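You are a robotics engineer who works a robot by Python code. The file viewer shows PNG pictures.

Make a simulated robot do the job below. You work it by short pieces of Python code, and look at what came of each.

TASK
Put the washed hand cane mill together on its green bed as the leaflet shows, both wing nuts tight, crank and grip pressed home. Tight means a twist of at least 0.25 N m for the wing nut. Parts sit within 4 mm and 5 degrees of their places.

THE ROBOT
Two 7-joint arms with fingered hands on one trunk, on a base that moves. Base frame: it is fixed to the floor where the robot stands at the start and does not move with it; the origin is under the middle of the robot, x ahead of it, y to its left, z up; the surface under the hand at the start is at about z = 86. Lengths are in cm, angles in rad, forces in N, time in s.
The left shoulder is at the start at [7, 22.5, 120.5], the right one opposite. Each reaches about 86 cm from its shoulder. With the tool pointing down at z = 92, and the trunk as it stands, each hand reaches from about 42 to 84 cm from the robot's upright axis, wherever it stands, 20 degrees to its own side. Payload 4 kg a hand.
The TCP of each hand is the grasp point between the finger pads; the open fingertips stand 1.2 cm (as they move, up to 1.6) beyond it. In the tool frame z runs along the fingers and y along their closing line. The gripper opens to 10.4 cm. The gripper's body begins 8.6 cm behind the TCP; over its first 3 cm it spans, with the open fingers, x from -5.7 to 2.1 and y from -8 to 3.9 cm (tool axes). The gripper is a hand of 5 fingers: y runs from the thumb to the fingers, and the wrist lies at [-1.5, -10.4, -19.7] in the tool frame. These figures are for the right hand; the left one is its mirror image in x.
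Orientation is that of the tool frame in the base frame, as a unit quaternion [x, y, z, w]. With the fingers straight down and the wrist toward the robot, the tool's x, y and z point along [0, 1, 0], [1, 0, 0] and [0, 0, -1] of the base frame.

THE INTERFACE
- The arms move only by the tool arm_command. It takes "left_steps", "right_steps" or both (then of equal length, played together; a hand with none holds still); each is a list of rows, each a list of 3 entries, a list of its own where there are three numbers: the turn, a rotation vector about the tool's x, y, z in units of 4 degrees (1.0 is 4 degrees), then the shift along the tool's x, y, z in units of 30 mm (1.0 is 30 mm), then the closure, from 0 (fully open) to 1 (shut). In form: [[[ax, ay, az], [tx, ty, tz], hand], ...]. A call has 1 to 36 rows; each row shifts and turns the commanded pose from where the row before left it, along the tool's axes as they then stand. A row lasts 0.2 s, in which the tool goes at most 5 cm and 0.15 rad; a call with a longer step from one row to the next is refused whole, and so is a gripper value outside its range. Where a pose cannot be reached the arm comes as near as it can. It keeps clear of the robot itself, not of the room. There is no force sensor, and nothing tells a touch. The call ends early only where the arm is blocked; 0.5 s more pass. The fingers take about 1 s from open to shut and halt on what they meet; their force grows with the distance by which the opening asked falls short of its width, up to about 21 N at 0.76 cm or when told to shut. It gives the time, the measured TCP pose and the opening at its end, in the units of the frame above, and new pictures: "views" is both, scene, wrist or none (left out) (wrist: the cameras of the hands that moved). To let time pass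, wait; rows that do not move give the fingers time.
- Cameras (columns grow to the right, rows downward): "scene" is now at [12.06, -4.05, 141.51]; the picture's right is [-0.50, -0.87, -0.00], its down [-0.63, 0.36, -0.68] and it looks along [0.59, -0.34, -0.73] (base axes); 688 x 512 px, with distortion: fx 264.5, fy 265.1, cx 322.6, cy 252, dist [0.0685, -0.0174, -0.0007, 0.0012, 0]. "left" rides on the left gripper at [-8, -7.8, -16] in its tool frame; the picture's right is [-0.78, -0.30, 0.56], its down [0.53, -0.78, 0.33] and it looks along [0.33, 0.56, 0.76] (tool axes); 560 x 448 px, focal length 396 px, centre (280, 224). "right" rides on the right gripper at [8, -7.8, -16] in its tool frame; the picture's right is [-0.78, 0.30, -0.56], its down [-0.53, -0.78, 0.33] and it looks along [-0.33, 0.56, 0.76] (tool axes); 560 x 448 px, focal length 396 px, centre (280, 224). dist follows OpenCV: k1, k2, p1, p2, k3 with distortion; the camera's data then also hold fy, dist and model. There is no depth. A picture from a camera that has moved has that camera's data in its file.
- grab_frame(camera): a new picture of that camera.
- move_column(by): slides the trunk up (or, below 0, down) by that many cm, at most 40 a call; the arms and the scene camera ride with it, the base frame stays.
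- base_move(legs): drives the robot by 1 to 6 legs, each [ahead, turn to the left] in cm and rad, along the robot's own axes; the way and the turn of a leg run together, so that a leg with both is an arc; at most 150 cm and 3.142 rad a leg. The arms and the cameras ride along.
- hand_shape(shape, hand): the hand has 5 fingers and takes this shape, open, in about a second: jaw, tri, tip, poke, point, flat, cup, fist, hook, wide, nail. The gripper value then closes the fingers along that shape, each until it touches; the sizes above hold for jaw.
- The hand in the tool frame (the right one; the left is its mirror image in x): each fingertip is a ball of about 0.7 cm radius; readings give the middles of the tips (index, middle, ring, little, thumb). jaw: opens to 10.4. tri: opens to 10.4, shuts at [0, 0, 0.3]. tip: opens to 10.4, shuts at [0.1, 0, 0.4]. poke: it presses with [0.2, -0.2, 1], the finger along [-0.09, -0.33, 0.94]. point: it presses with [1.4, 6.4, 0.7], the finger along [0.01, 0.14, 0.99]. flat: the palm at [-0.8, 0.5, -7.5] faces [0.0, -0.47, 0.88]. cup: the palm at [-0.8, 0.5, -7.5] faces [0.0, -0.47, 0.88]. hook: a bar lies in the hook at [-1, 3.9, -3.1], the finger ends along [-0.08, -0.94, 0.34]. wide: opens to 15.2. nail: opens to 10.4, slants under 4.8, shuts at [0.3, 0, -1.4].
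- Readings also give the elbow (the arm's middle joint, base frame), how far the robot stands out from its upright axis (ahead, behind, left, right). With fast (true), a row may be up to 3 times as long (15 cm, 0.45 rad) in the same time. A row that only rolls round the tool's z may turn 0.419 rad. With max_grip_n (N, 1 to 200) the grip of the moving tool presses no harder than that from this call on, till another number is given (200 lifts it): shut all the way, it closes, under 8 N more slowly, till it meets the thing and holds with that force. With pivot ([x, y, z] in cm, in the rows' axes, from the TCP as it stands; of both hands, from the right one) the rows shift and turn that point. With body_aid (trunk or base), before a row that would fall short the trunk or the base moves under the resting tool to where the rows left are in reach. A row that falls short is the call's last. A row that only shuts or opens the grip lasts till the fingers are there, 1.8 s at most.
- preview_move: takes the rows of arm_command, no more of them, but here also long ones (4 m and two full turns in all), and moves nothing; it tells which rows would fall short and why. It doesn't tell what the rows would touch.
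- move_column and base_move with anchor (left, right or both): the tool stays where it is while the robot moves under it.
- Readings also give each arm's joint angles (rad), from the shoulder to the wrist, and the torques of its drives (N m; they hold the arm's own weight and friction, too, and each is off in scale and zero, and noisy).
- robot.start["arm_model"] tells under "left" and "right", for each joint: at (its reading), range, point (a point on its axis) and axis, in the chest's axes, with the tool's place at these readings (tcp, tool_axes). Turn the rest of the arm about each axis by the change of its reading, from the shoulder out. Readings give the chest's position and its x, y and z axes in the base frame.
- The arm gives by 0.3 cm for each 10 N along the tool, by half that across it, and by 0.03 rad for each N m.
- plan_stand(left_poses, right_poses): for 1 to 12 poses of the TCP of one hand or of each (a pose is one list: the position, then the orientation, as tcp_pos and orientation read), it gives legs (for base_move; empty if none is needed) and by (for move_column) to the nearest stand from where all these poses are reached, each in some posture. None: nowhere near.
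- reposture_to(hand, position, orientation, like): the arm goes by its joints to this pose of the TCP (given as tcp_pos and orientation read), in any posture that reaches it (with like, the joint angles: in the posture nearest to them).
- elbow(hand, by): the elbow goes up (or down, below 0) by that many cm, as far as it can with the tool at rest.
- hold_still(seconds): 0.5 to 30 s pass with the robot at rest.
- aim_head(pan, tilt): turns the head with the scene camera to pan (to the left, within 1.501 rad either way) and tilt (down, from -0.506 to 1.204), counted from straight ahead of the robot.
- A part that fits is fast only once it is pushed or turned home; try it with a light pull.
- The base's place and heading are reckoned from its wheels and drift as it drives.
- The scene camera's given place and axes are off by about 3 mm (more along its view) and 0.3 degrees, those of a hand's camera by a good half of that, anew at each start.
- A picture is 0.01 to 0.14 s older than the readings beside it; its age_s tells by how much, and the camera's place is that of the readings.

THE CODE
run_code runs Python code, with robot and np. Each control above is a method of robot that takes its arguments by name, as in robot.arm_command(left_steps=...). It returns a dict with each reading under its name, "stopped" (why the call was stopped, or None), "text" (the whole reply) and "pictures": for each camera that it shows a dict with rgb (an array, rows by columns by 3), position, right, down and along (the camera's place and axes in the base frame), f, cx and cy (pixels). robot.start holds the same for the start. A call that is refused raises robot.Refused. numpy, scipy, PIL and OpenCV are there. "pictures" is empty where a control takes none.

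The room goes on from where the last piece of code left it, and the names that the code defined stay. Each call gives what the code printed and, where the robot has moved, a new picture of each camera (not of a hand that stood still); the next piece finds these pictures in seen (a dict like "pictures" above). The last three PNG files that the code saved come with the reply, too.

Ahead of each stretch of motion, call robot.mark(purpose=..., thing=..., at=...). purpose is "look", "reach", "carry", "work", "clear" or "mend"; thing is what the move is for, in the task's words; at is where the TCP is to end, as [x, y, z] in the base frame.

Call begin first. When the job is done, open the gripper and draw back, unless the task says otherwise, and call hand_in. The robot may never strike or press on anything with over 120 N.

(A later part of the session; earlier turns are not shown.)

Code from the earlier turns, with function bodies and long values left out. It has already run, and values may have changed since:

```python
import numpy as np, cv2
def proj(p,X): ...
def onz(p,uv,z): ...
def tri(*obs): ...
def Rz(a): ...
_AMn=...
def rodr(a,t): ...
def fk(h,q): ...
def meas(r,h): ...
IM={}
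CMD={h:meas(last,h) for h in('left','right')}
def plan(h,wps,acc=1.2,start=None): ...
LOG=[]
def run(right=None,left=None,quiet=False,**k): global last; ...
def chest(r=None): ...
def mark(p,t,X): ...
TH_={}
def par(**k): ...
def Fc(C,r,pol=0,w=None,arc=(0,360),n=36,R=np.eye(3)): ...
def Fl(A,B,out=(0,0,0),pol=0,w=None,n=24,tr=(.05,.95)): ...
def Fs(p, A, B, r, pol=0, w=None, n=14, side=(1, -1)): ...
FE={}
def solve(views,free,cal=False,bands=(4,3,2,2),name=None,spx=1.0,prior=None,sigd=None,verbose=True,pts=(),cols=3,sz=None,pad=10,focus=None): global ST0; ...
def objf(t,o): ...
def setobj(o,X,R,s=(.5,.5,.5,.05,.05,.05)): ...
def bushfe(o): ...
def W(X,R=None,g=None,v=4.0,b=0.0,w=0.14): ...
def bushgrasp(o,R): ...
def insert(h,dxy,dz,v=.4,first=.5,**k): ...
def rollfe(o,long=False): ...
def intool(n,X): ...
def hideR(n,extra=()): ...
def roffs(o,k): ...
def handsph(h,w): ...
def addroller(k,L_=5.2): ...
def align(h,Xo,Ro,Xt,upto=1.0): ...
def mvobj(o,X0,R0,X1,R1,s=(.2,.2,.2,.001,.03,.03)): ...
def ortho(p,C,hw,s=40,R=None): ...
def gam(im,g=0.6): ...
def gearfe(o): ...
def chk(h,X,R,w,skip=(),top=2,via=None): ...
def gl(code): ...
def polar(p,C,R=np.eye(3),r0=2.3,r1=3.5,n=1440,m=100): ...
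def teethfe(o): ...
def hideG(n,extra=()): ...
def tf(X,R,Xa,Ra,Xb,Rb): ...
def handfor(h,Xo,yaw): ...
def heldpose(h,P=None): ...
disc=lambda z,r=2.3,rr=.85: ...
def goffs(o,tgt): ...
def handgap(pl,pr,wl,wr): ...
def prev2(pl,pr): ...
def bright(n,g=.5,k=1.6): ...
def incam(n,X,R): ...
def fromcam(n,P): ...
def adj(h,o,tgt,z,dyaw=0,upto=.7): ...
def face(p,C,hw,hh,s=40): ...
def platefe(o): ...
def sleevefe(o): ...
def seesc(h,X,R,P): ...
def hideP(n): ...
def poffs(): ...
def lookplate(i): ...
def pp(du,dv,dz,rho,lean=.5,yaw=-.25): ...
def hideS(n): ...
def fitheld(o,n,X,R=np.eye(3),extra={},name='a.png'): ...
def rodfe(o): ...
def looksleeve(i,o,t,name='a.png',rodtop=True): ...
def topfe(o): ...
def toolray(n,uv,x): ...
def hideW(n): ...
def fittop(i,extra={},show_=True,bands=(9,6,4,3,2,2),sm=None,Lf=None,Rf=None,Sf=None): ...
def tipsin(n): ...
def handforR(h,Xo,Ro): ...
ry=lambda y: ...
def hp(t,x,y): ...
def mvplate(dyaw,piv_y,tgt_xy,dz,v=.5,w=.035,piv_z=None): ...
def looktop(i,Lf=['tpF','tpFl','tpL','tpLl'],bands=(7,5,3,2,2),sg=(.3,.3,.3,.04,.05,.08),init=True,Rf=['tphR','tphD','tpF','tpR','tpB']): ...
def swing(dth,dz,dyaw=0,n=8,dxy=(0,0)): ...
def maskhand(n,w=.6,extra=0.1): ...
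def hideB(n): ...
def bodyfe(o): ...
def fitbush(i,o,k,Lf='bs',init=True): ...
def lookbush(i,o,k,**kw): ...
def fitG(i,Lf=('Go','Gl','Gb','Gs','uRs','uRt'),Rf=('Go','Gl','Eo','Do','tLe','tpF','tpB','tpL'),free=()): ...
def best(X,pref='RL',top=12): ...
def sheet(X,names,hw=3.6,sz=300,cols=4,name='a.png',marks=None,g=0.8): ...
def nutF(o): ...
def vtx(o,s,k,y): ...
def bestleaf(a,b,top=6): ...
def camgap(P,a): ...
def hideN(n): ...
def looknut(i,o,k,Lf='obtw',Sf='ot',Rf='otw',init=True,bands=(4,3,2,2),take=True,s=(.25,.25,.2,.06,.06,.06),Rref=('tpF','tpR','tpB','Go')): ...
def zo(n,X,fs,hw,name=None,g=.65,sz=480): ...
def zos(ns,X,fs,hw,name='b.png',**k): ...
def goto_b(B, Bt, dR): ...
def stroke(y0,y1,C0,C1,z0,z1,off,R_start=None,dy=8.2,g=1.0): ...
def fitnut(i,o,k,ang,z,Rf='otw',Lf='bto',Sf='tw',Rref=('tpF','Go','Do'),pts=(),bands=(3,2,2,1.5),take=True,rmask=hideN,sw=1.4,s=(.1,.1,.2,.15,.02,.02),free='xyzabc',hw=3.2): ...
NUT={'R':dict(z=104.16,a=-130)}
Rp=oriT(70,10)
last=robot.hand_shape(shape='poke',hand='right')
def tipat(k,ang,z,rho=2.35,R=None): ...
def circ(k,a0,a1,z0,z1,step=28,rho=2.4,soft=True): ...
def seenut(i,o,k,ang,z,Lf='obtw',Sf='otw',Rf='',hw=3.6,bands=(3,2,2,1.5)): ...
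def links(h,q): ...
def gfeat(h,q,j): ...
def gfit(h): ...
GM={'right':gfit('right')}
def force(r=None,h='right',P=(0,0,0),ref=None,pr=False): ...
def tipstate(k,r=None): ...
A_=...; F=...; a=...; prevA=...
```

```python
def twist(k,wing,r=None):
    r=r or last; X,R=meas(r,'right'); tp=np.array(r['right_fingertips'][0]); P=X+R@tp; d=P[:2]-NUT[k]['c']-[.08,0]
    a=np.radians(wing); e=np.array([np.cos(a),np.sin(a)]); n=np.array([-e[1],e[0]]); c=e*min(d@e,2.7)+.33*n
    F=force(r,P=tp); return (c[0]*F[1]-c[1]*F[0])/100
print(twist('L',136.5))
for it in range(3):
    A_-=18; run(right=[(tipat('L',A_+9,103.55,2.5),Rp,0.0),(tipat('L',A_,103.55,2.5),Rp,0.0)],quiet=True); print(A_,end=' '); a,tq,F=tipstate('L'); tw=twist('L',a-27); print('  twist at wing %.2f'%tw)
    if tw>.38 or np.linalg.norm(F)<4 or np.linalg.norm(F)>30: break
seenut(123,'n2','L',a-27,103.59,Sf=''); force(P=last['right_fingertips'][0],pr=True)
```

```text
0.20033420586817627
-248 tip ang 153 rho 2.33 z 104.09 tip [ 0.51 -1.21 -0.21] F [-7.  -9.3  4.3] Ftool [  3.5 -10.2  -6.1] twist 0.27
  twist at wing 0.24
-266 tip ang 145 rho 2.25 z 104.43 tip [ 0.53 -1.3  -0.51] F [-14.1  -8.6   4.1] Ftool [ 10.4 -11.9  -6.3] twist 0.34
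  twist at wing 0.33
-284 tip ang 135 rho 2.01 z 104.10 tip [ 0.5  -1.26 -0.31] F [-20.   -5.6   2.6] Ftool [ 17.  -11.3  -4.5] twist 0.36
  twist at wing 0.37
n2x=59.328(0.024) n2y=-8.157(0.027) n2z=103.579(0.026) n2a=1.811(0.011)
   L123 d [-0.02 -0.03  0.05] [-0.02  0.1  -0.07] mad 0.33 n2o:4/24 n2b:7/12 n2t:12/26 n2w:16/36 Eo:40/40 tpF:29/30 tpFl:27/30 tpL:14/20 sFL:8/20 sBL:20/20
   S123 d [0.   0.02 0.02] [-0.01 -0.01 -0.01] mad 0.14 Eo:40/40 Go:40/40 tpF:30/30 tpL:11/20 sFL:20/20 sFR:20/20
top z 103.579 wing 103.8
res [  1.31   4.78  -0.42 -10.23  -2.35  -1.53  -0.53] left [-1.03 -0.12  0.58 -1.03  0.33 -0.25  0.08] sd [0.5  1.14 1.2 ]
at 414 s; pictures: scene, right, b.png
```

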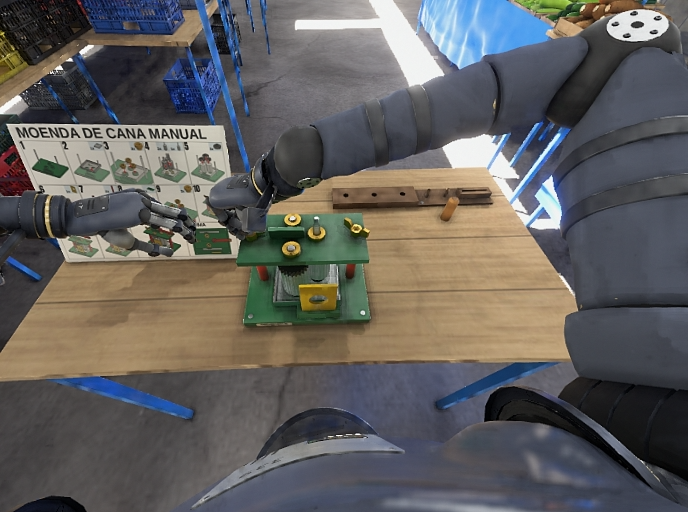

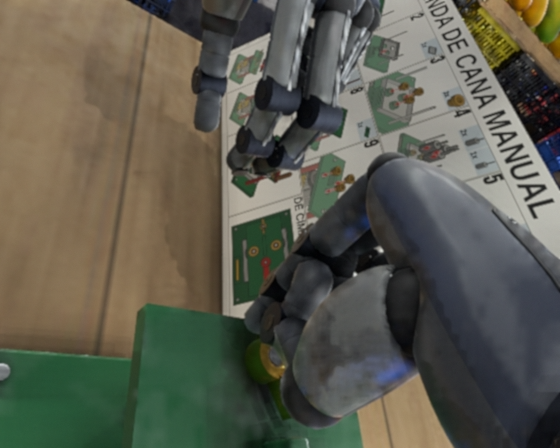

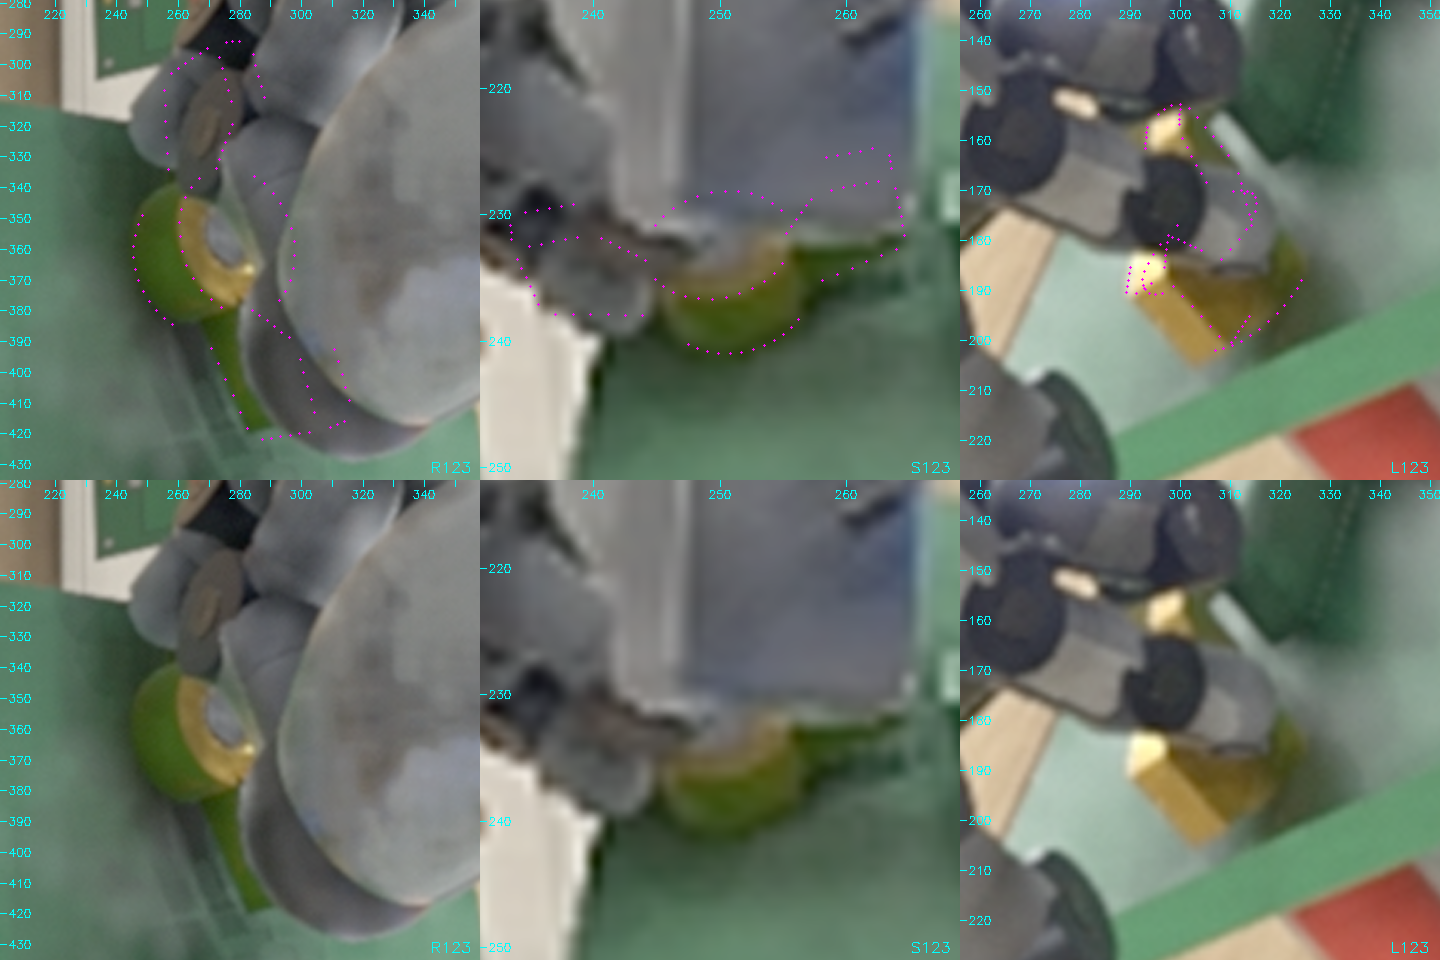

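```python
X,R=CMD['right']; d=np.array([np.cos(np.radians(18)),np.sin(np.radians(18)),0])
run(right=[(X+d*.22,R,0.0),(X+d*.45,R,0.0)],quiet=True); a,tq,F=tipstate('L'); print('twist',twist('L',a-31))
seenut(124,'n2','L',a-31,103.58,Sf='',Lf='bt')
```

```text
tip ang 128 rho 1.91 z 104.44 tip [ 0.46 -1.24 -0.55] F [-23.3  -4.2   1.8] Ftool [ 20.6 -11.2  -3.7] twist 0.40
twist 0.3915552787082524
n2x=59.311(0.028) n2y=-8.170(0.028) n2z=103.598(0.027) n2a=1.666(0.020)
   L124 d [-0.03 -0.02  0.05] [-0.03  0.09 -0.07] mad 0.31 n2b:11/12 n2t:15/26 Eo:40/40 tpF:29/30 tpFl:27/30 tpL:13/20 sFL:8/20 sBL:20/20
   S124 d [-0.    0.03  0.01] [0.   0.   0.02] mad 0.16 Eo:40/40 Go:40/40 tpF:29/30 tpL:13/20 sFL:20/20 sFR:20/20
top z 103.598 wing 95.5
at 415 s; pictures: scene, right, b.png
```

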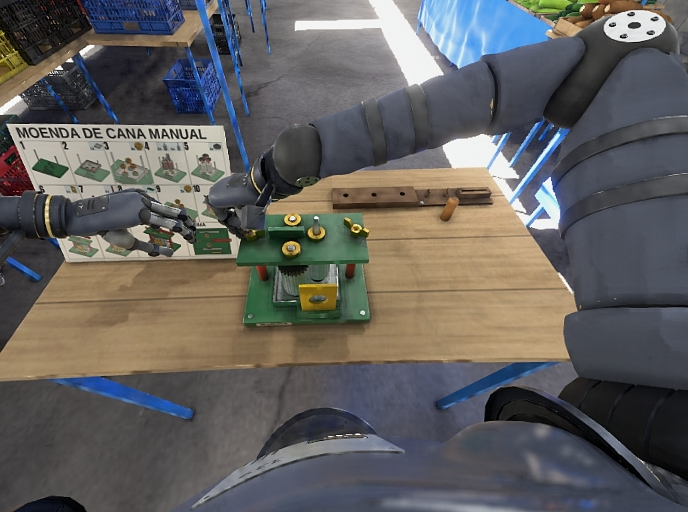

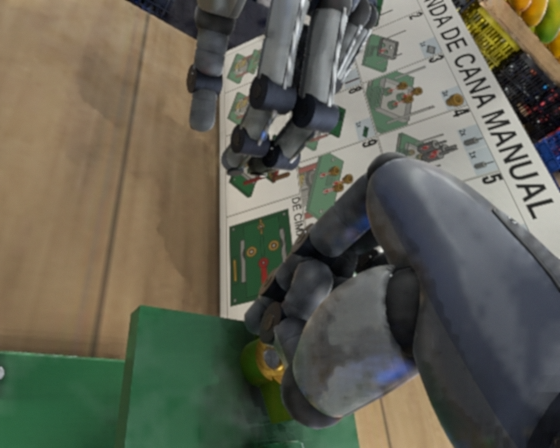

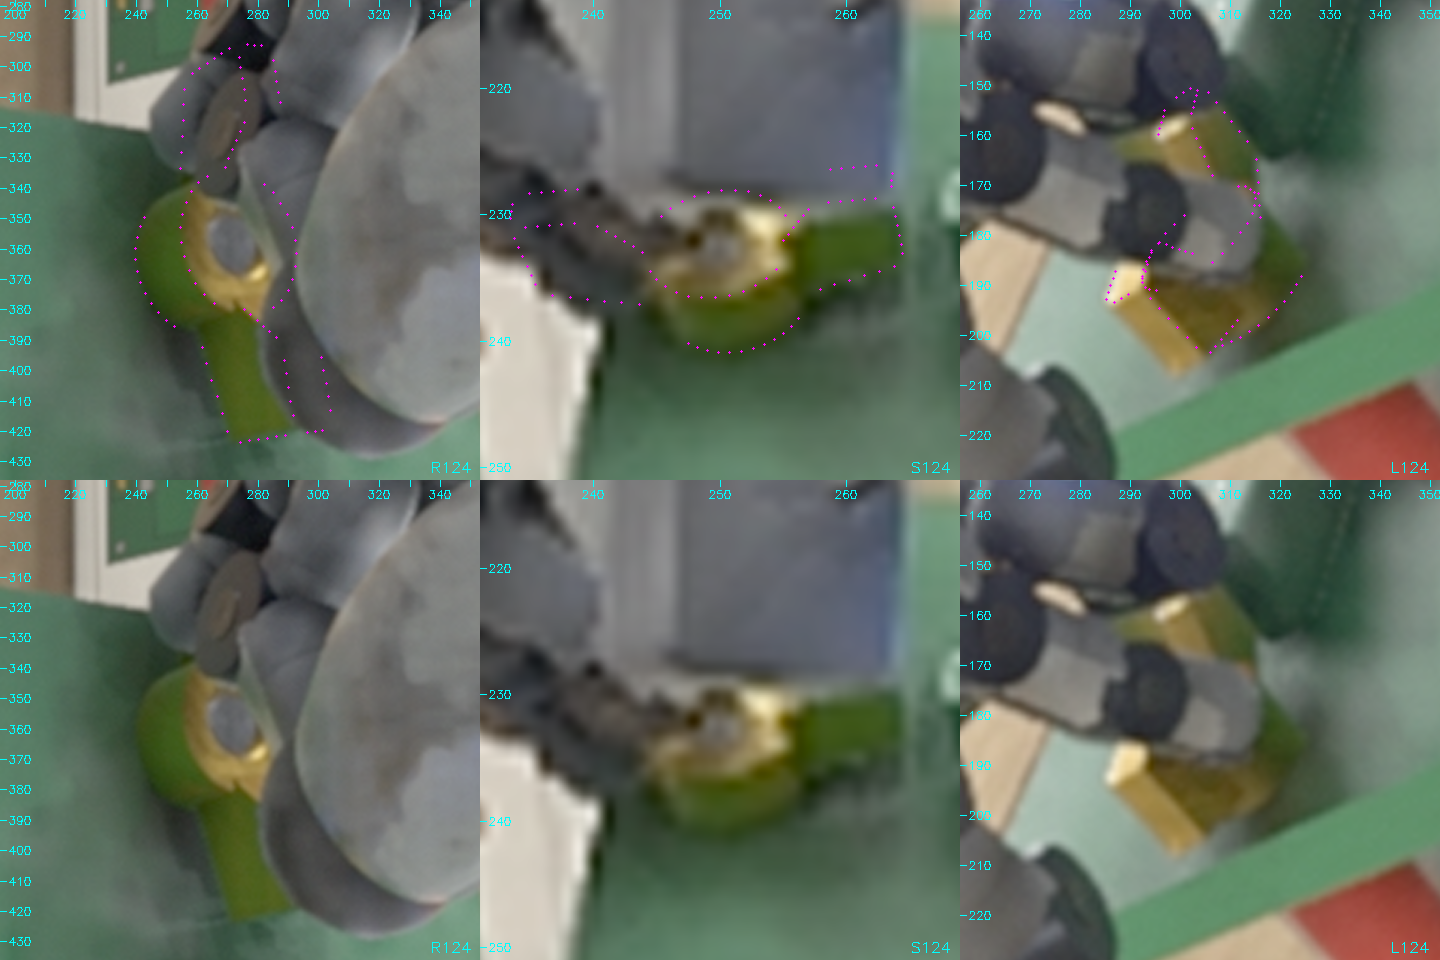

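```python
X,R=CMD['right']; mark('clear','second wing nut (left rod)',X-d*2.4+[0,0,6])
run(right=plan('right',[W(X-d*2.3+[0,-.5,0],v=1.2,b=.5),W(X-d*2.5+[0,-.8,3.2],v=2)]),quiet=True)
a0=115; zf=104.3
mark('reach','wing nut (right rod)',tipat('R',a0,zf))
ps=plan('right',[W([58,-12,111],v=3.5,b=3),W(tipat('R',a0,110.5),v=3.5,b=3),W(tipat('R',a0,106.6),v=2.5),W(tipat('R',a0,zf),v=1.2)])
run(right=ps,quiet=True); tipstate('R')
A_=49+14-1170
mark('work','wing nut (right rod)',tipat('R',A_,103.75))
run(right=circ('R',a0,A_,zf,103.75,step=34)); a,tq,F=tipstate('R')
seenut(125,'n1','R',a-24,103.68,Sf='otw'); seenut(125,'n2','L',96,103.59); zos(['R125','S125','L125'],objf(TH_,'n1')[0],['n1o','n1b','n1t','n1w'],3.6,name='c.png')
```

```text
tip ang 111 rho 2.43 z 104.41 tip [0.17 0.04 0.23] F [ 0.4  0.6 -0.3] Ftool [-0.2  0.7  0.4] twist -0.01
right X [ 61.95 -28.99 104.  ] ypr [70.22 10.1   0.12] err [-0.07  0.15 -0.05] [0.13 0.08 0.24] w 0.01 q [ 1.89  1.18 -1.9   2.17  1.76 -0.66 -0.14]
t 427.0 chest [ 14.54 -21.75 120.51] stopped None
tip ang -24 rho 2.39 z 103.67 tip [ 0.2  -0.21  0.3 ] F [ 1.2  2.3 -0.6] Ftool [-0.3  2.4  1. ] twist 0.06
n1x=59.428(0.024) n1y=-28.116(0.026) n1z=103.588(0.031) n1a=-0.886(0.019)
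   L125 d [0.07 0.02 0.  ] [-0.03 -0.01 -0.15] mad 0.32 n1o:11/24 n1b:8/12 n1t:8/26 n1w:11/36 Eo:39/40 tpF:30/30 tpFl:26/30 tpL:15/20 sFL:8/20 sBL:20/20
   S125 d [-0.    0.03  0.02] [0.   0.02 0.03] mad 0.23 n1o:23/24 n1t:9/26 n1w:21/36 Eo:40/40 Go:36/40 tpF:30/30 tpL:18/20 sFL:20/20 sFR:20/20
top z 103.588 wing -50.8
n2x=59.301(0.020) n2y=-8.178(0.022) n2z=103.591(0.021) n2a=1.672(0.007)
   L125 d [ 0.07  0.02 -0.01] [-0.03 -0.01 -0.14] mad 0.27 n2o:17/24 n2b:11/12 n2t:23/26 n2w:29/36 Eo:39/40 tpF:30/30 tpFl:27/30 tpL:15/20 sFL:7/20 sBL:19/20
   S125 d [ 0.    0.03 -0.  ] [ 0.    0.01 -0.01] mad 0.14 n2o:23/24 n2t:26/26 n2w:36/36 Eo:40/40 Go:36/40 tpF:30/30 tpL:18/20 sFL:20/20 sFR:20/20
top z 103.591 wing 95.8
at 427 s; pictures: scene, right, left, b.png, c.png
```

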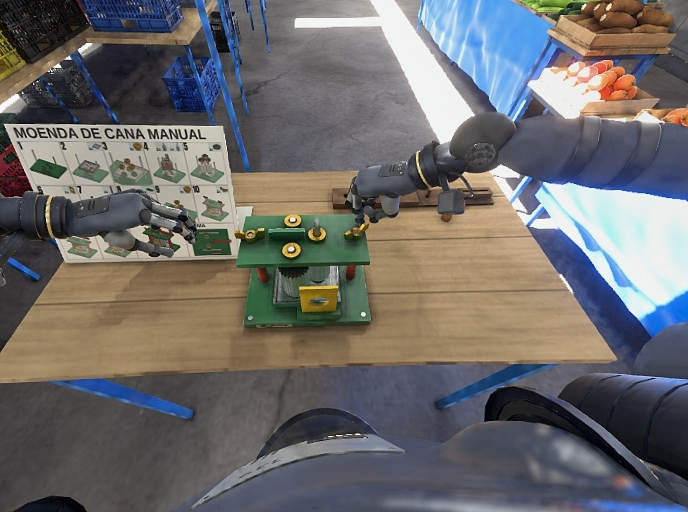

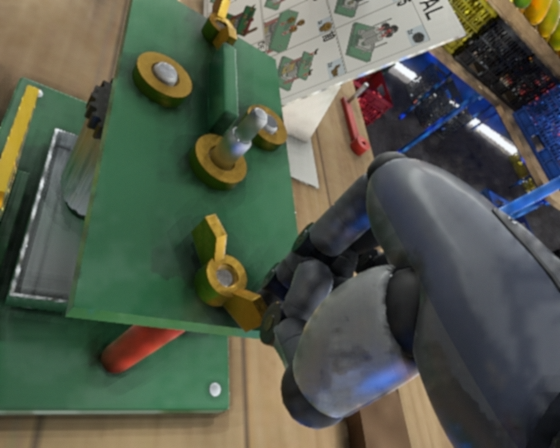

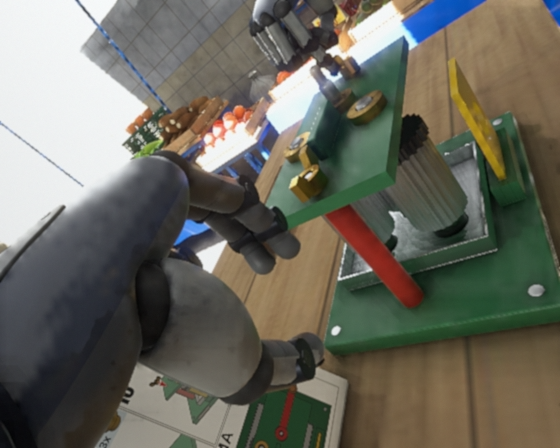

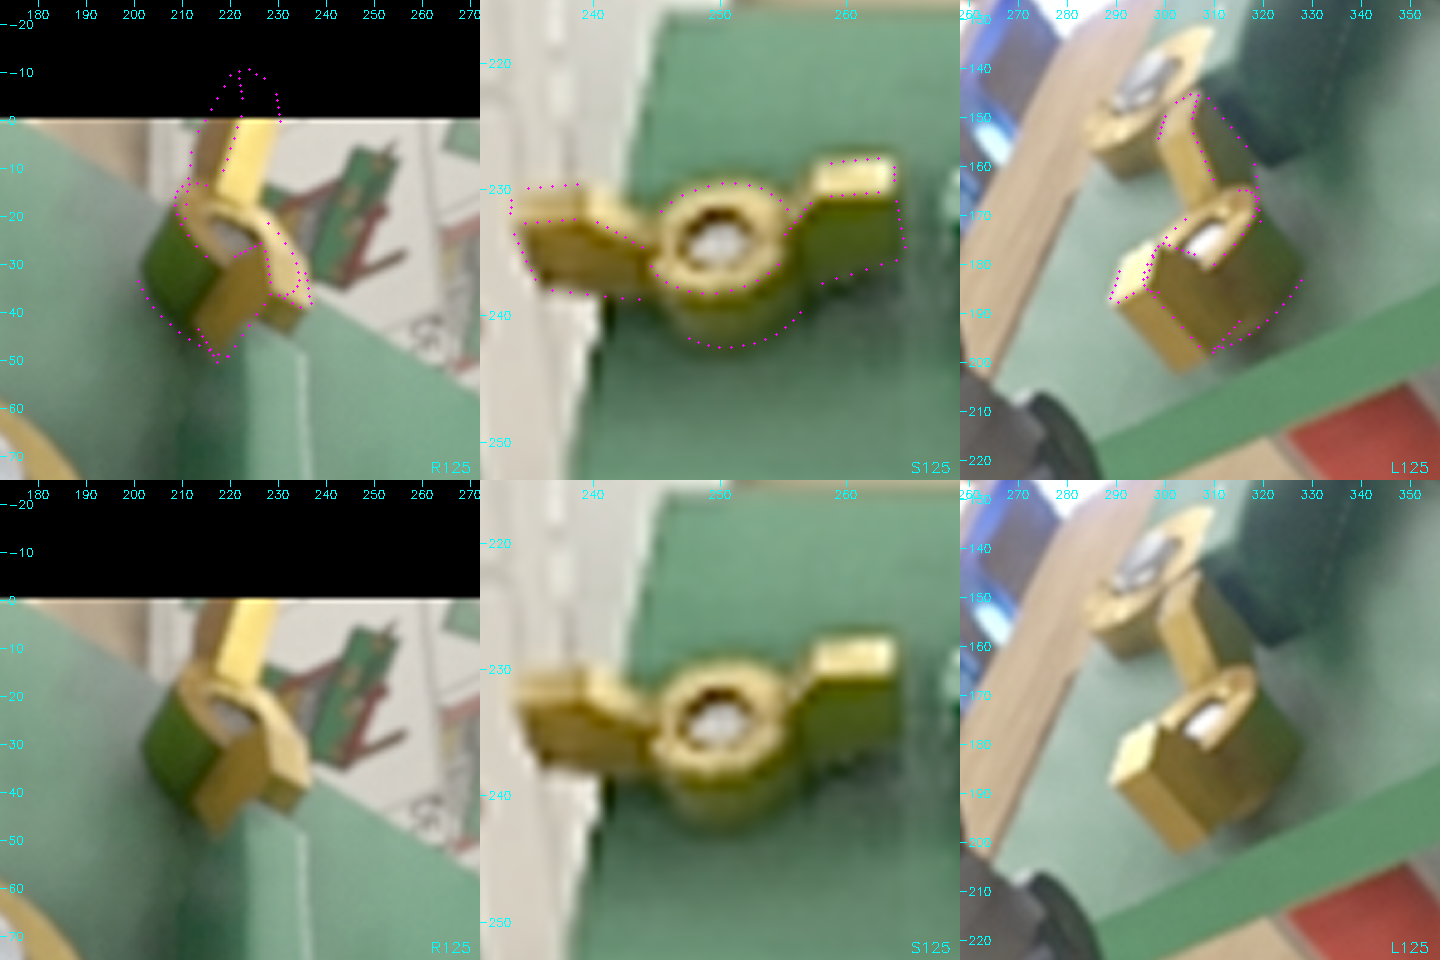

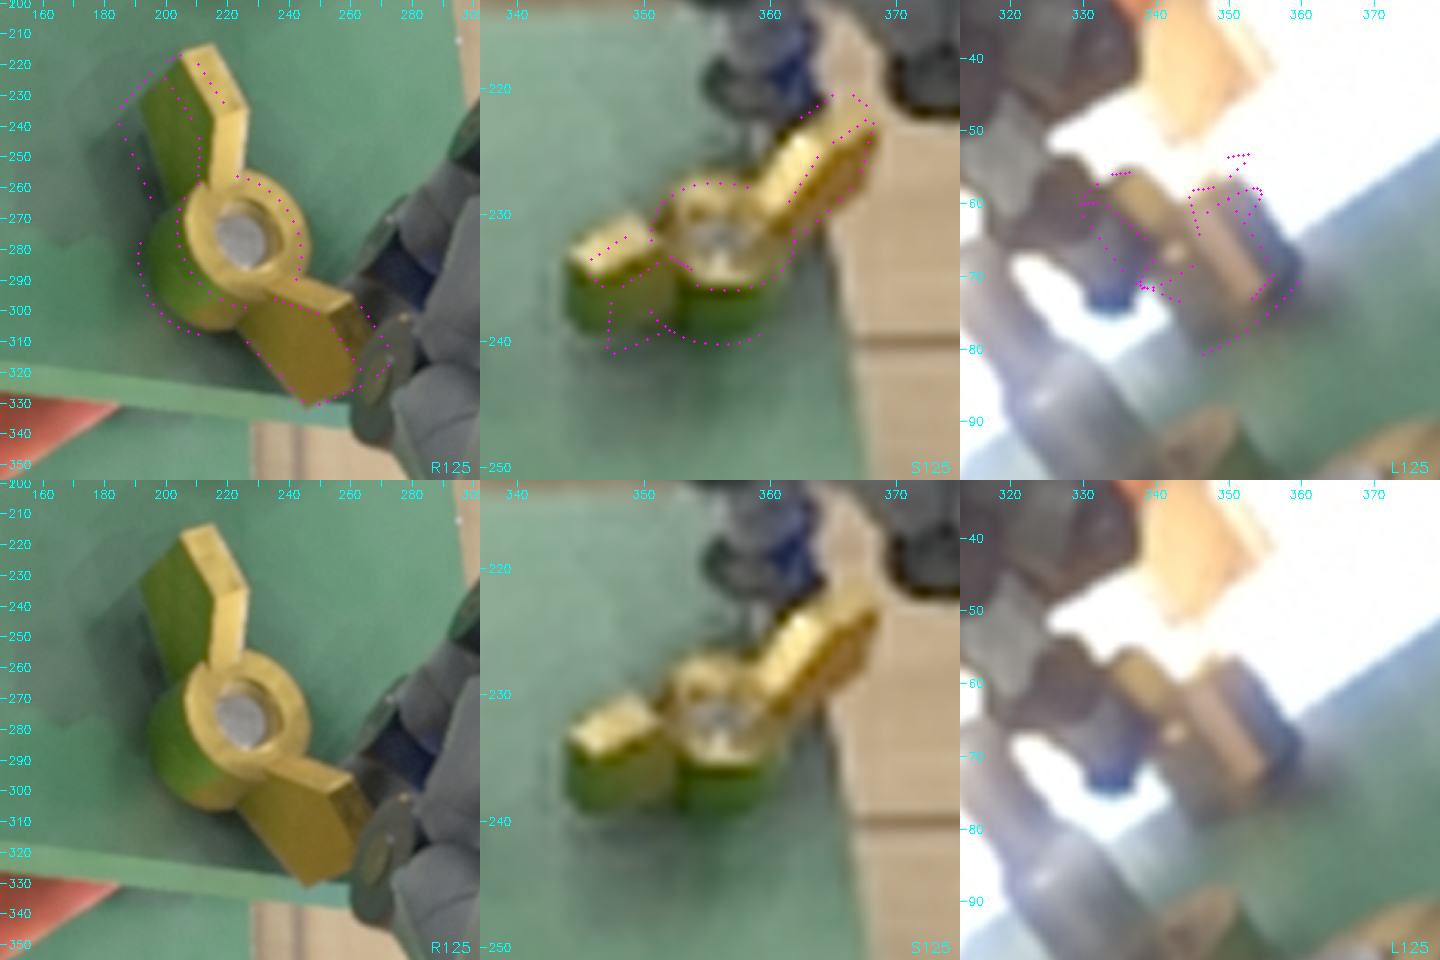

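```python
mark('work','wing nut (right rod)',tipat('R',A_-300,103.6))
run(right=circ('R',A_,A_-190,103.75,103.58,step=30,rho=2.45),quiet=True); A_-=190; a,tq,F=tipstate('R'); tw=twist('R',a-27); print(A_%360,'twist %.2f'%tw)
for it in range(9):
    if tw>.37 or np.linalg.norm(F)>28: break
    st=float(np.clip((.42-tw)*110,12,34))
    run(right=[(tipat('R',A_-st/2,103.58,2.55),Rp,0.0),(tipat('R',A_-st,103.58,2.55),Rp,0.0)],quiet=True); A_-=st; print(round(A_%360),end=' '); a,tq,F=tipstate('R'); tw=twist('R',a-27); print('  twist at wing %.2f'%tw)
seenut(126,'n1','R',a-28,103.59,Sf='',Lf='bt')
```

```text
tip ang 174 rho 2.82 z 103.89 tip [ 0.53 -1.24 -0.31] F [-2.3 -5.   2.1] Ftool [ 0.5 -5.1 -3. ] twist 0.15
143 twist 0.14
112 tip ang 141 rho 2.36 z 103.68 tip [ 0.43 -0.77 -0.04] F [-7.2 -8.5  0. ] Ftool [  4.  -10.2  -1.8] twist 0.26
  twist at wing 0.23
91 tip ang 119 rho 2.17 z 103.62 tip [ 0.24 -0.67  0.11] F [-13.9  -6.7  -0.3] Ftool [ 10.9 -10.8  -1.4] twist 0.33
  twist at wing 0.29
77 tip ang 104 rho 2.44 z 103.65 tip [ 0.31 -0.16  0.12] F [-18.4  -4.3  -1.3] Ftool [ 15.9 -10.2  -0.2] twist 0.46
  twist at wing 0.39
n1x=59.438(0.029) n1y=-28.101(0.030) n1z=103.643(0.038) n1a=1.331(0.063)
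   L126 d [-0.04 -0.05  0.04] [-0.07  0.08 -0.1 ] mad 0.24 n1b:9/12 n1t:10/26 Eo:40/40 tpF:30/30 tpFl:27/30 tpL:13/20 sFL:6/20 sBL:20/20
   S126 d [-0.    0.02  0.  ] [-0.    0.01  0.03] mad 0.15 Eo:40/40 Go:38/40 tpF:29/30 tpL:19/20 sFL:20/20 sFR:20/20
top z 103.643 wing 76.3
at 432 s; pictures: scene, right, left, b.png
```

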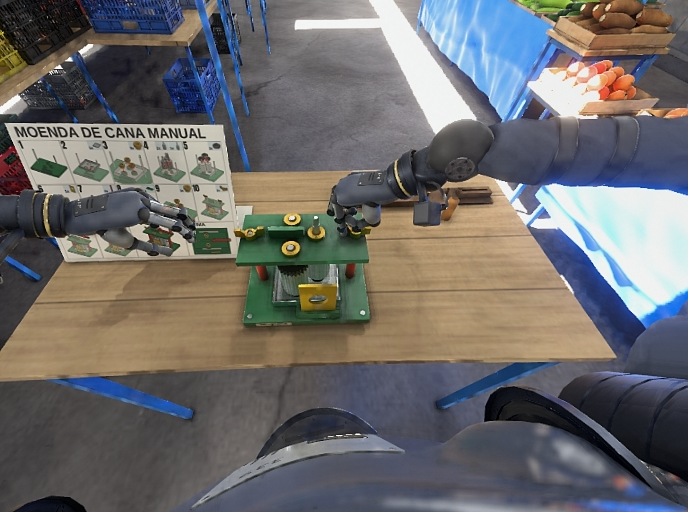

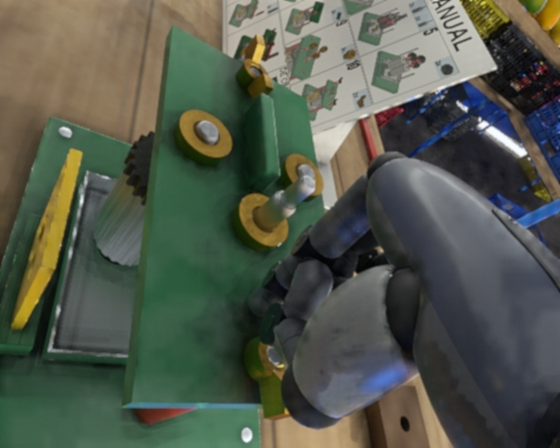

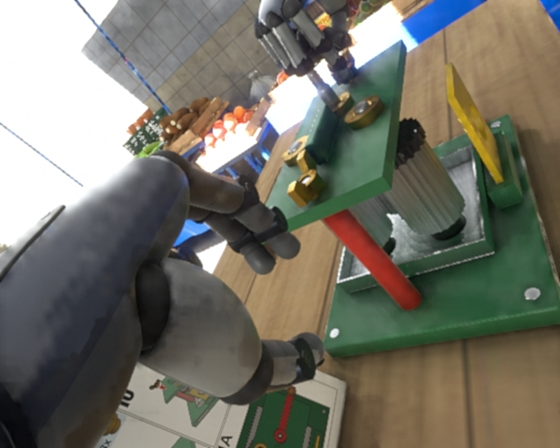

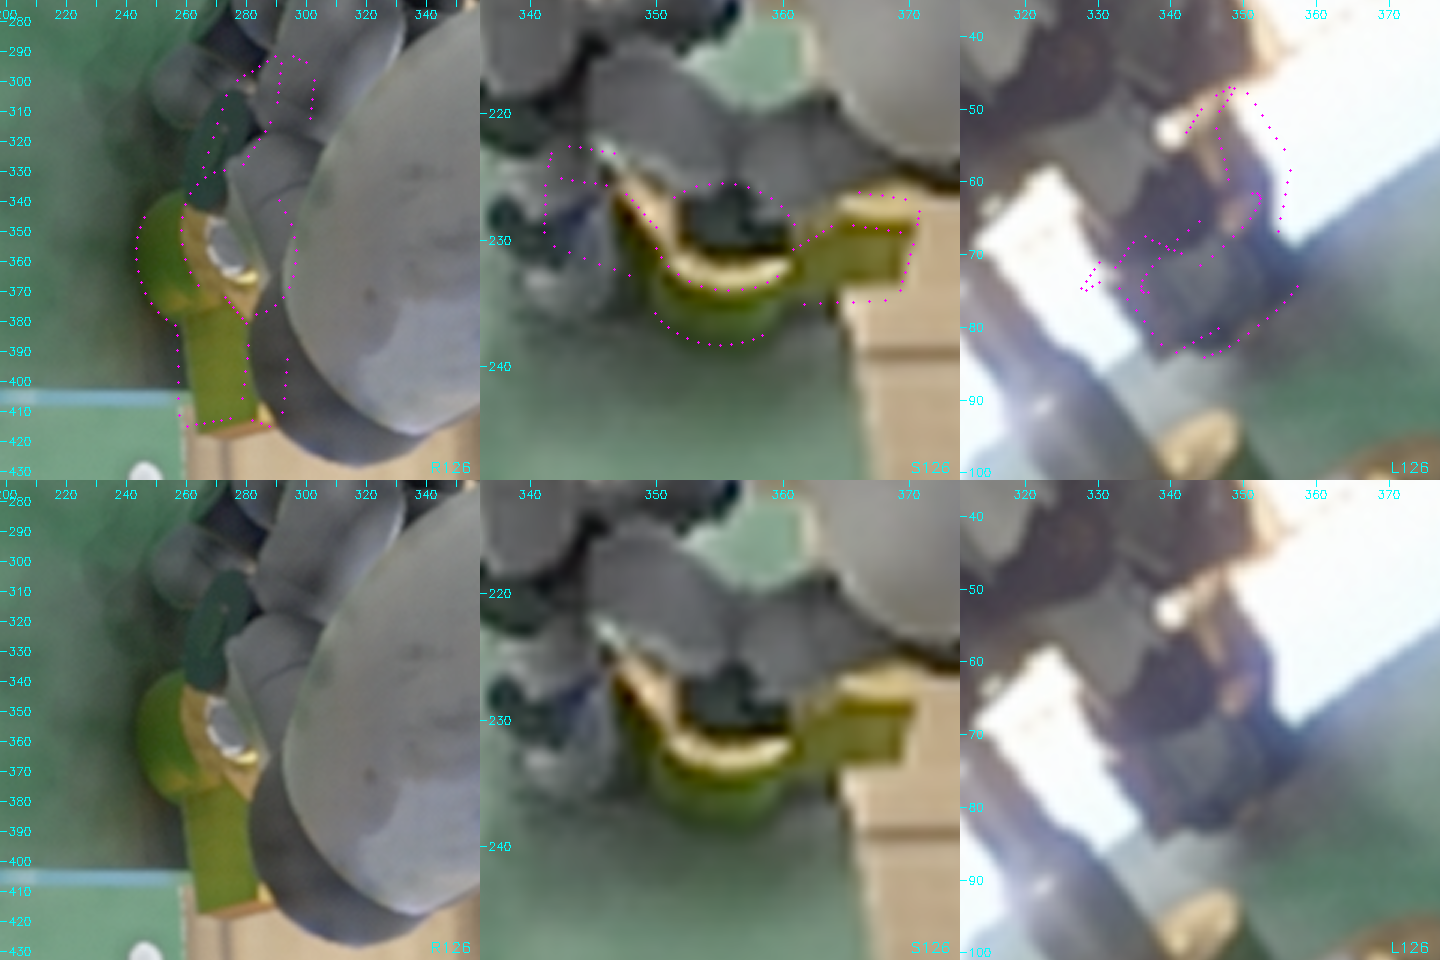

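```python
C0_=np.array([96,16,87.5]); b=best(C0_,top=40); print(b)
def vis(n,X):
    p=IM[n]; uv=proj(p,X[None])[0].astype(int); r=p['rgb'][max(0,uv[1]-25):uv[1]+25,max(0,uv[0]-25):uv[0]+25].astype(float); return int(((r[...,0]>1.7*r[...,1])&(r[...,0]>1.7*r[...,2])&(r[...,0]>50)).sum())
b=best(C0_,top=400); ns=[x[1] for x in b if vis(x[1],C0_)>25]; print(ns)
sheet(C0_,ns[:12],hw=10,sz=360,cols=4,name='a.png',g=.9)
```

```text
[(np.float64(42.5), 'L22', [98, 75], 19, 16), (np.float64(47.2), 'R17', [427, 48], 18, 57), (np.float64(47.8), 'R8', [384, 35], 16, 60), (np.float64(48.5), 'L21', [151, 111], 26, 16), (np.float64(49.1), 'R16', [416, 65], 20, 57), (np.float64(49.5), 'L18', [83, 307], 25, 36), (np.float64(50.6), 'L24', [34, 165], 17, 45), (np.float64(50.8), 'L39', [89, 398], 20, 7), (np.float64(50.9), 'L32', [89, 397], 20, 7), (np.float64(50.9), 'L33', [89, 397], 20, 7), (np.float64(50.9), 'L34', [89, 397], 20, 7), (np.float64(50.9), 'L36', [89, 397], 20, 7), (np.float64(50.9), 'L41', [89, 397], 20, 7), (np.float64(50.9), 'L42', [89, 397], 20, 7), (np.float64(50.9), 'L43', [89, 397], 20, 7), (np.float64(51.0), 'L31', [90, 397], 20, 7), (np.float64(51.0), 'L35', [89, 397], 20, 7), (np.float64(51.0), 'L37', [90, 397], 20, 7), (np.float64(51.0), 'L40', [90, 396], 20, 7), (np.float64(51.8), 'L28', [53, 70], 14, 4), (np.float64(52.1), 'L23', [49, 171], 19, 45), (np.float64(55.3), 'L9', [185, 127], 31, 15), (np.float64(55.4), 'L3', [185, 127], 31, 15), (np.float64(55.6), 'R68', [468, 233], 26, 33), (np.float64(55.9), 'R18', [367, 115], 24, 57), (np.float64(56.2), 'R37', [529, 312], 22, 40), (np.float64(57.0), 'L0', [436, 51], 46, 9), (np.float64(57.2), 'R36', [525, 314], 24, 41), (np.float64(59.0), 'R99', [462, 230], 30, 43), (np.float64(59.2), 'R110', [531, 404], 26, 54),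 (np.float64(59.7), 'R52', [505, 261], 25, 39), (np.float64(60.2), 'R98', [453, 233], 30, 43), (np.float64(60.5), 'R109', [516, 405], 26, 54), (np.float64(60.9), 'R120', [379, 227], 29, 33), (np.float64(61.1), 'R97', [447, 235], 31, 43), (np.float64(61.2), 'R124', [395, 243], 29, 30), (np.float64(61.3), 'R123', [397, 243], 28, 30), (np.float64(61.6), 'R94', [492, 255], 27, 38), (np.float64(61.9), 'R20', [460, 191], 13, 51), (np.float64(62.2), 'R119', [388, 240], 29, 31)]
['R17', 'R8', 'R16', 'L24', 'L23', 'R18', 'L0', 'L2', 'R71', 'R126', 'R70', 'R125', 'R47', 'R49', 'R10', 'R11', 'R12', 'R13', 'R14', 'R15', 'R9']
at 432 s; pictures: a.png
```

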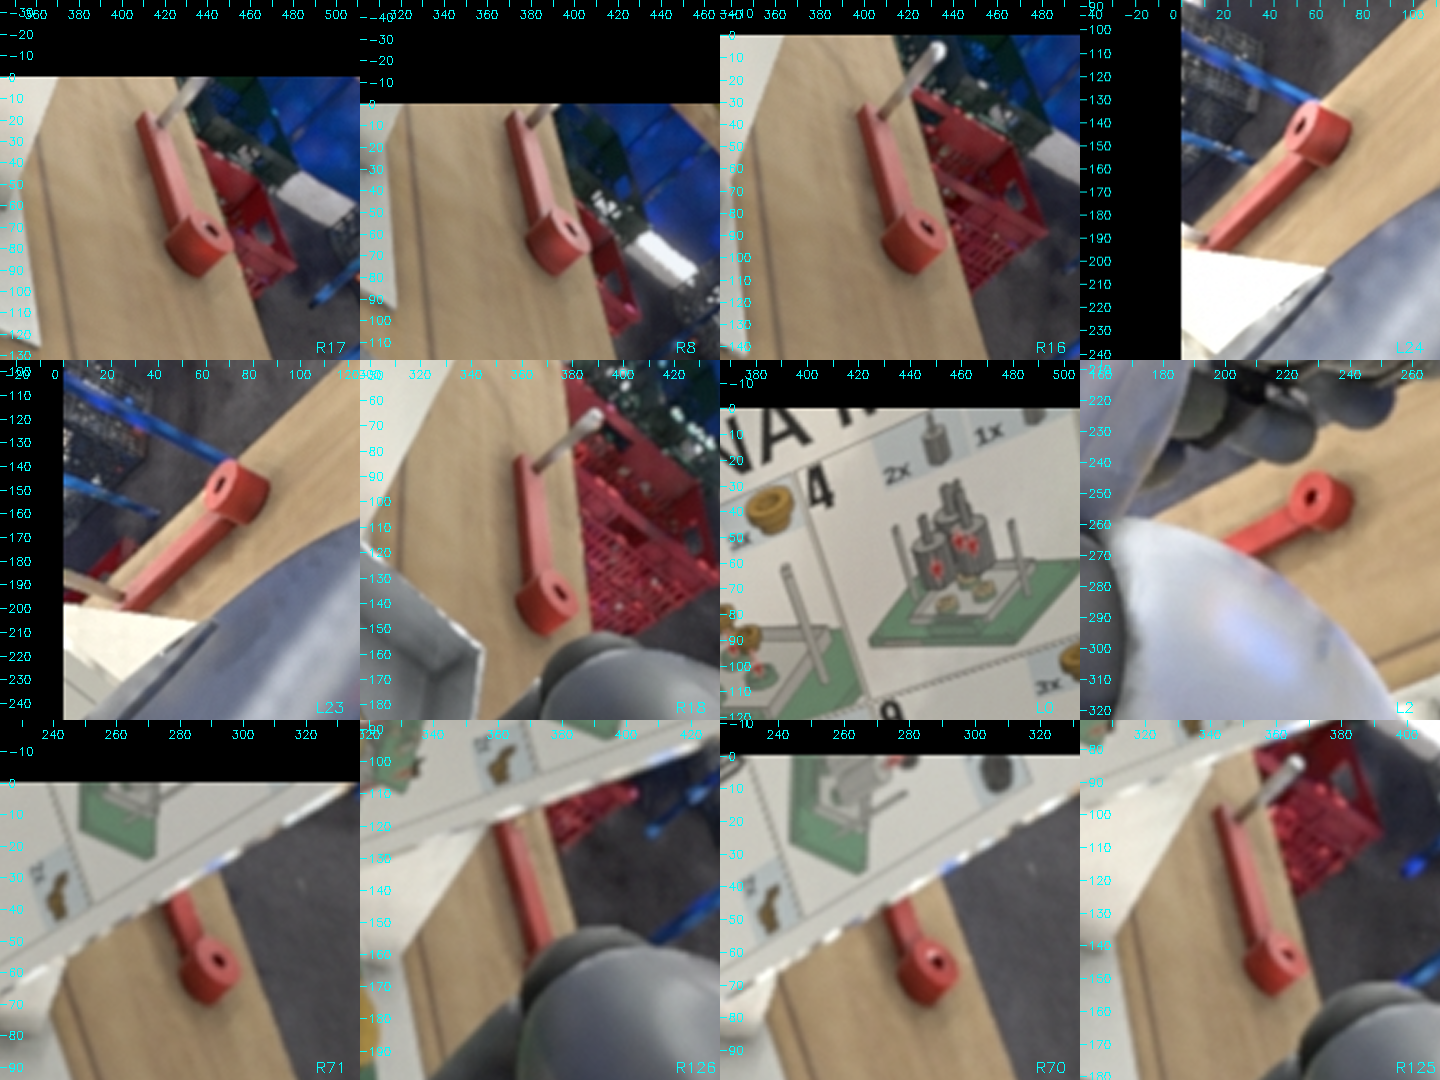

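```python
Hc,e=tri((IM['R17'],(442.5,71.5)),(IM['R16'],(446,90.5)),(IM['L24'],(52,141)),(IM['L23'],(68,145)),(IM['R18'],(375.5,136)),(IM['L2'],(229,251)),(IM['R71'],(292,56.5)),(IM['R125'],(364,143))); print(Hc,e)
Pc,e=tri((IM['R16'],(452,7.5)),(IM['R18'],(389,66)),(IM['R125'],(366,84))); print(Pc,e)
print(onz(IM['R16'],(428,39),86.9),onz(IM['L23'],(27,193),86.9),onz(IM['R18'],(366,86),86.9))
par(Kr=(1.55,.2),Kh=(2.4,.3),Ki=(.5,.1),Kw=(.85,.2),Kt=(1.0,.3),Kl=(13.0,.6),Kp=(12,.6),Kq=(.4,.1),KH=(3.5,1),Kb0=(0,.001))
def crankF(o):
    def P(t,x,y,z): X,R=objf(t,o); return X+R@np.array([x,y,z])
    def cat(L): return tuple(np.vstack([a[k] for a in L]) for k in range(3))+(0,None)
    def near(t,p): X,R=objf(t,o); return 1 if (p['position']-X)@R[:,1]>0 else -1
    FE[o+'o']=lambda t,p:Fc(objf(t,o)[0],t['Kr'],n=28,R=objf(t,o)[1])
    FE[o+'i']=lambda t,p:Fc(objf(t,o)[0],t['Ki'],n=14,R=objf(t,o)[1])
    def bot(t,p):
        X,R=objf(t,o); d=R.T@(p['position']-X); a=np.degrees(np.arctan2(d[1],d[0])); return Fc(X-R[:,2]*t['Kh'],t['Kr'],arc=(a-55,a+55),n=12,R=R)
    FE[o+'b']=bot; FE[o+'s']=lambda t,p:Fs(p,P(t,0,0,-.25),P(t,0,0,-1.2),t['Kr'],n=5)
    def arm(t,p):
        s=near(t,p); z0=-t['Kh']+t['Kb0']; return cat([Fl(P(t,3,s*t['Kw'],z0),P(t,t['Kl'],s*t['Kw'],z0),n=14),Fl(P(t,3,-s*t['Kw'],z0+t['Kt']),P(t,t['Kp']-1,-s*t['Kw'],z0+t['Kt']),n=14)])
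    FE[o+'a']=arm
    FE[o+'n']=lambda t,p:Fl(P(t,3,near(t,p)*t['Kw'],-t['Kh']+t['Kb0']+t['Kt']),P(t,t['Kl'],near(t,p)*t['Kw'],-t['Kh']+t['Kb0']+t['Kt']),n=14)
    FE[o+'e']=lambda t,p:Fl(P(t,t['Kl'],-t['Kw'],-t['Kh']+t['Kt']),P(t,t['Kl'],t['Kw'],-t['Kh']+t['Kt']),n=6,tr=(.15,.85))
    FE[o+'p']=lambda t,p:Fs(p,P(t,t['Kp'],0,-t['Kh']+t['Kt']+.9),P(t,t['Kp'],0,t['KH']-.4),t['Kq'],n=8)
    FE[o+'q']=lambda t,p:Fc(P(t,t['Kp'],0,t['KH']),t['Kq']*.9,n=10,R=objf(t,o)[1])
    return P
Pk=crankF('ck')
```

```text
[96.85 11.38 88.12] [[1.7, -0.3], [-14.5, -2.3], [-1.5, -2.6], [-2.4, 0.3], [1.4, 2.2], [-1.0, -1.3], [1.8, 1.2], [1.3, 1.2]]
[96.95 22.82 92.14] [[-12.2, -1.8], [4.9, 1.4], [3.9, 1.4]]
[100.9   26.09  86.9 ] [96.8  22.51 86.9 ] [96.88 23.99 86.9 ]
at 432 s; pictures: none, as the robot has not moved
```

```python
Hc,e=tri((IM['R17'],(442.5,71.5)),(IM['R16'],(429,89.5)),(IM['L24'],(52,141)),(IM['L23'],(68,145)),(IM['R18'],(375.5,136)),(IM['L2'],(229,251)),(IM['R71'],(292,56.5)),(IM['R125'],(364,143))); print(Hc,e)
Pc=tri((IM['R16'],(434.5,7)),(IM['R18'],(389,66)),(IM['R125'],(366,84))); print(Pc)
setobj('ck',Hc,Rz(np.radians(91)),s=(.5,.5,.3,.1,.001,.001)); TH_['Kh']=Hc[2]-85.9; TH_['KH']=Pc[0][2]-Hc[2]; TH_['Kp']=np.hypot(*(Pc[0]-Hc)[:2]); TH_['Kl']=TH_['Kp']+1
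KP=['Kr','Kh','Ki','Kw','Kt','Kl','Kp','Kq','KH']
A_f=['cko','cki','ckb','cks','cka','ckn']
pts=[(n,lambda t:objf(t,'ck')[0],uv,.7) for n,uv in [('R17',(442.5,71.5)),('R16',(429,89.5)),('L24',(52,141)),('L23',(68,145)),('R18',(375.5,136)),('L2',(229,251)),('R125',(364,143))]]
V={'R17':A_f+['cke'],'R16':A_f+['cke','ckp','ckq'],'R18':A_f+['cke','ckp','ckq'],'L23':A_f,'L2':['cko','cki','ckb'],'R125':A_f+['cke','ckp','ckq']}
for n in V: IM[n].pop('mask',None)
solve(V,['ckx','cky','ckz','cka']+KP,bands=(4,3,2,2,1.5),pts=pts,name='a.png',pad=6)
```

```text
[96.67 11.44 87.98] [[-0.6, -0.4], [0.4, -1.4], [-0.7, -0.7], [-1.7, 2.1], [-0.4, 1.8], [-0.7, -0.0], [0.5, 1.2], [-0.1, 1.0]]
(array([97.17, 24.24, 91.3 ]), [[-0.5, -0.6], [0.5, 0.5], [-0.1, 0.0]])
ckx=96.728(0.156) cky=11.716(0.187) ckz=87.919(0.118) cka=1.594(0.005) Kr=1.479(0.017) Kh=1.946(0.022) Ki=0.446(0.024) Kw=0.872(0.022) Kt=0.931(0.025) Kl=12.563(0.161) Kp=12.133(0.114) Kq=0.050(0.026) KH=3.780(0.054)
   R17 d [-0.02 -0.04 -0.01] [-0.08  0.03  0.03] mad 0.18 cko:23/28 cki:14/14 ckb:12/12 cks:7/10 cka:27/28 ckn:13/14 cke:1/6
   R16 d [ 0.02  0.01 -0.  ] [ 0.01 -0.04 -0.04] mad 0.19 cko:19/28 cki:13/14 ckb:12/12 cks:3/10 cka:28/28 ckn:14/14 cke:3/6 ckp:10/16 ckq:8/10
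   R18 d [0.   0.05 0.  ] [ 0.08  0.   -0.02] mad 0.21 cko:28/28 cki:14/14 ckb:12/12 cks:5/10 cka:28/28 ckn:14/14 cke:1/6 ckp:12/16 ckq:8/10
   L23 d [-0.02  0.03 -0.  ] [0.06 0.03 0.06] mad 0.25 cko:26/28 cki:12/14 ckb:12/12 cks:3/10 cka:25/28 ckn:12/14
   L2 d [ 0.01 -0.    0.  ] [-0.01 -0.01  0.  ] mad 0.18 cko:26/28 cki:14/14 ckb:12/12
   R125 d [0.01 0.02 0.  ] [ 0.06 -0.02 -0.02] mad 0.21 cko:20/28 cki:14/14 ckb:12/12 cks:4/10 cka:28/28 ckn:14/14 cke:0/6 ckp:12/16 ckq:6/10
at 432 s; pictures: a.png
```

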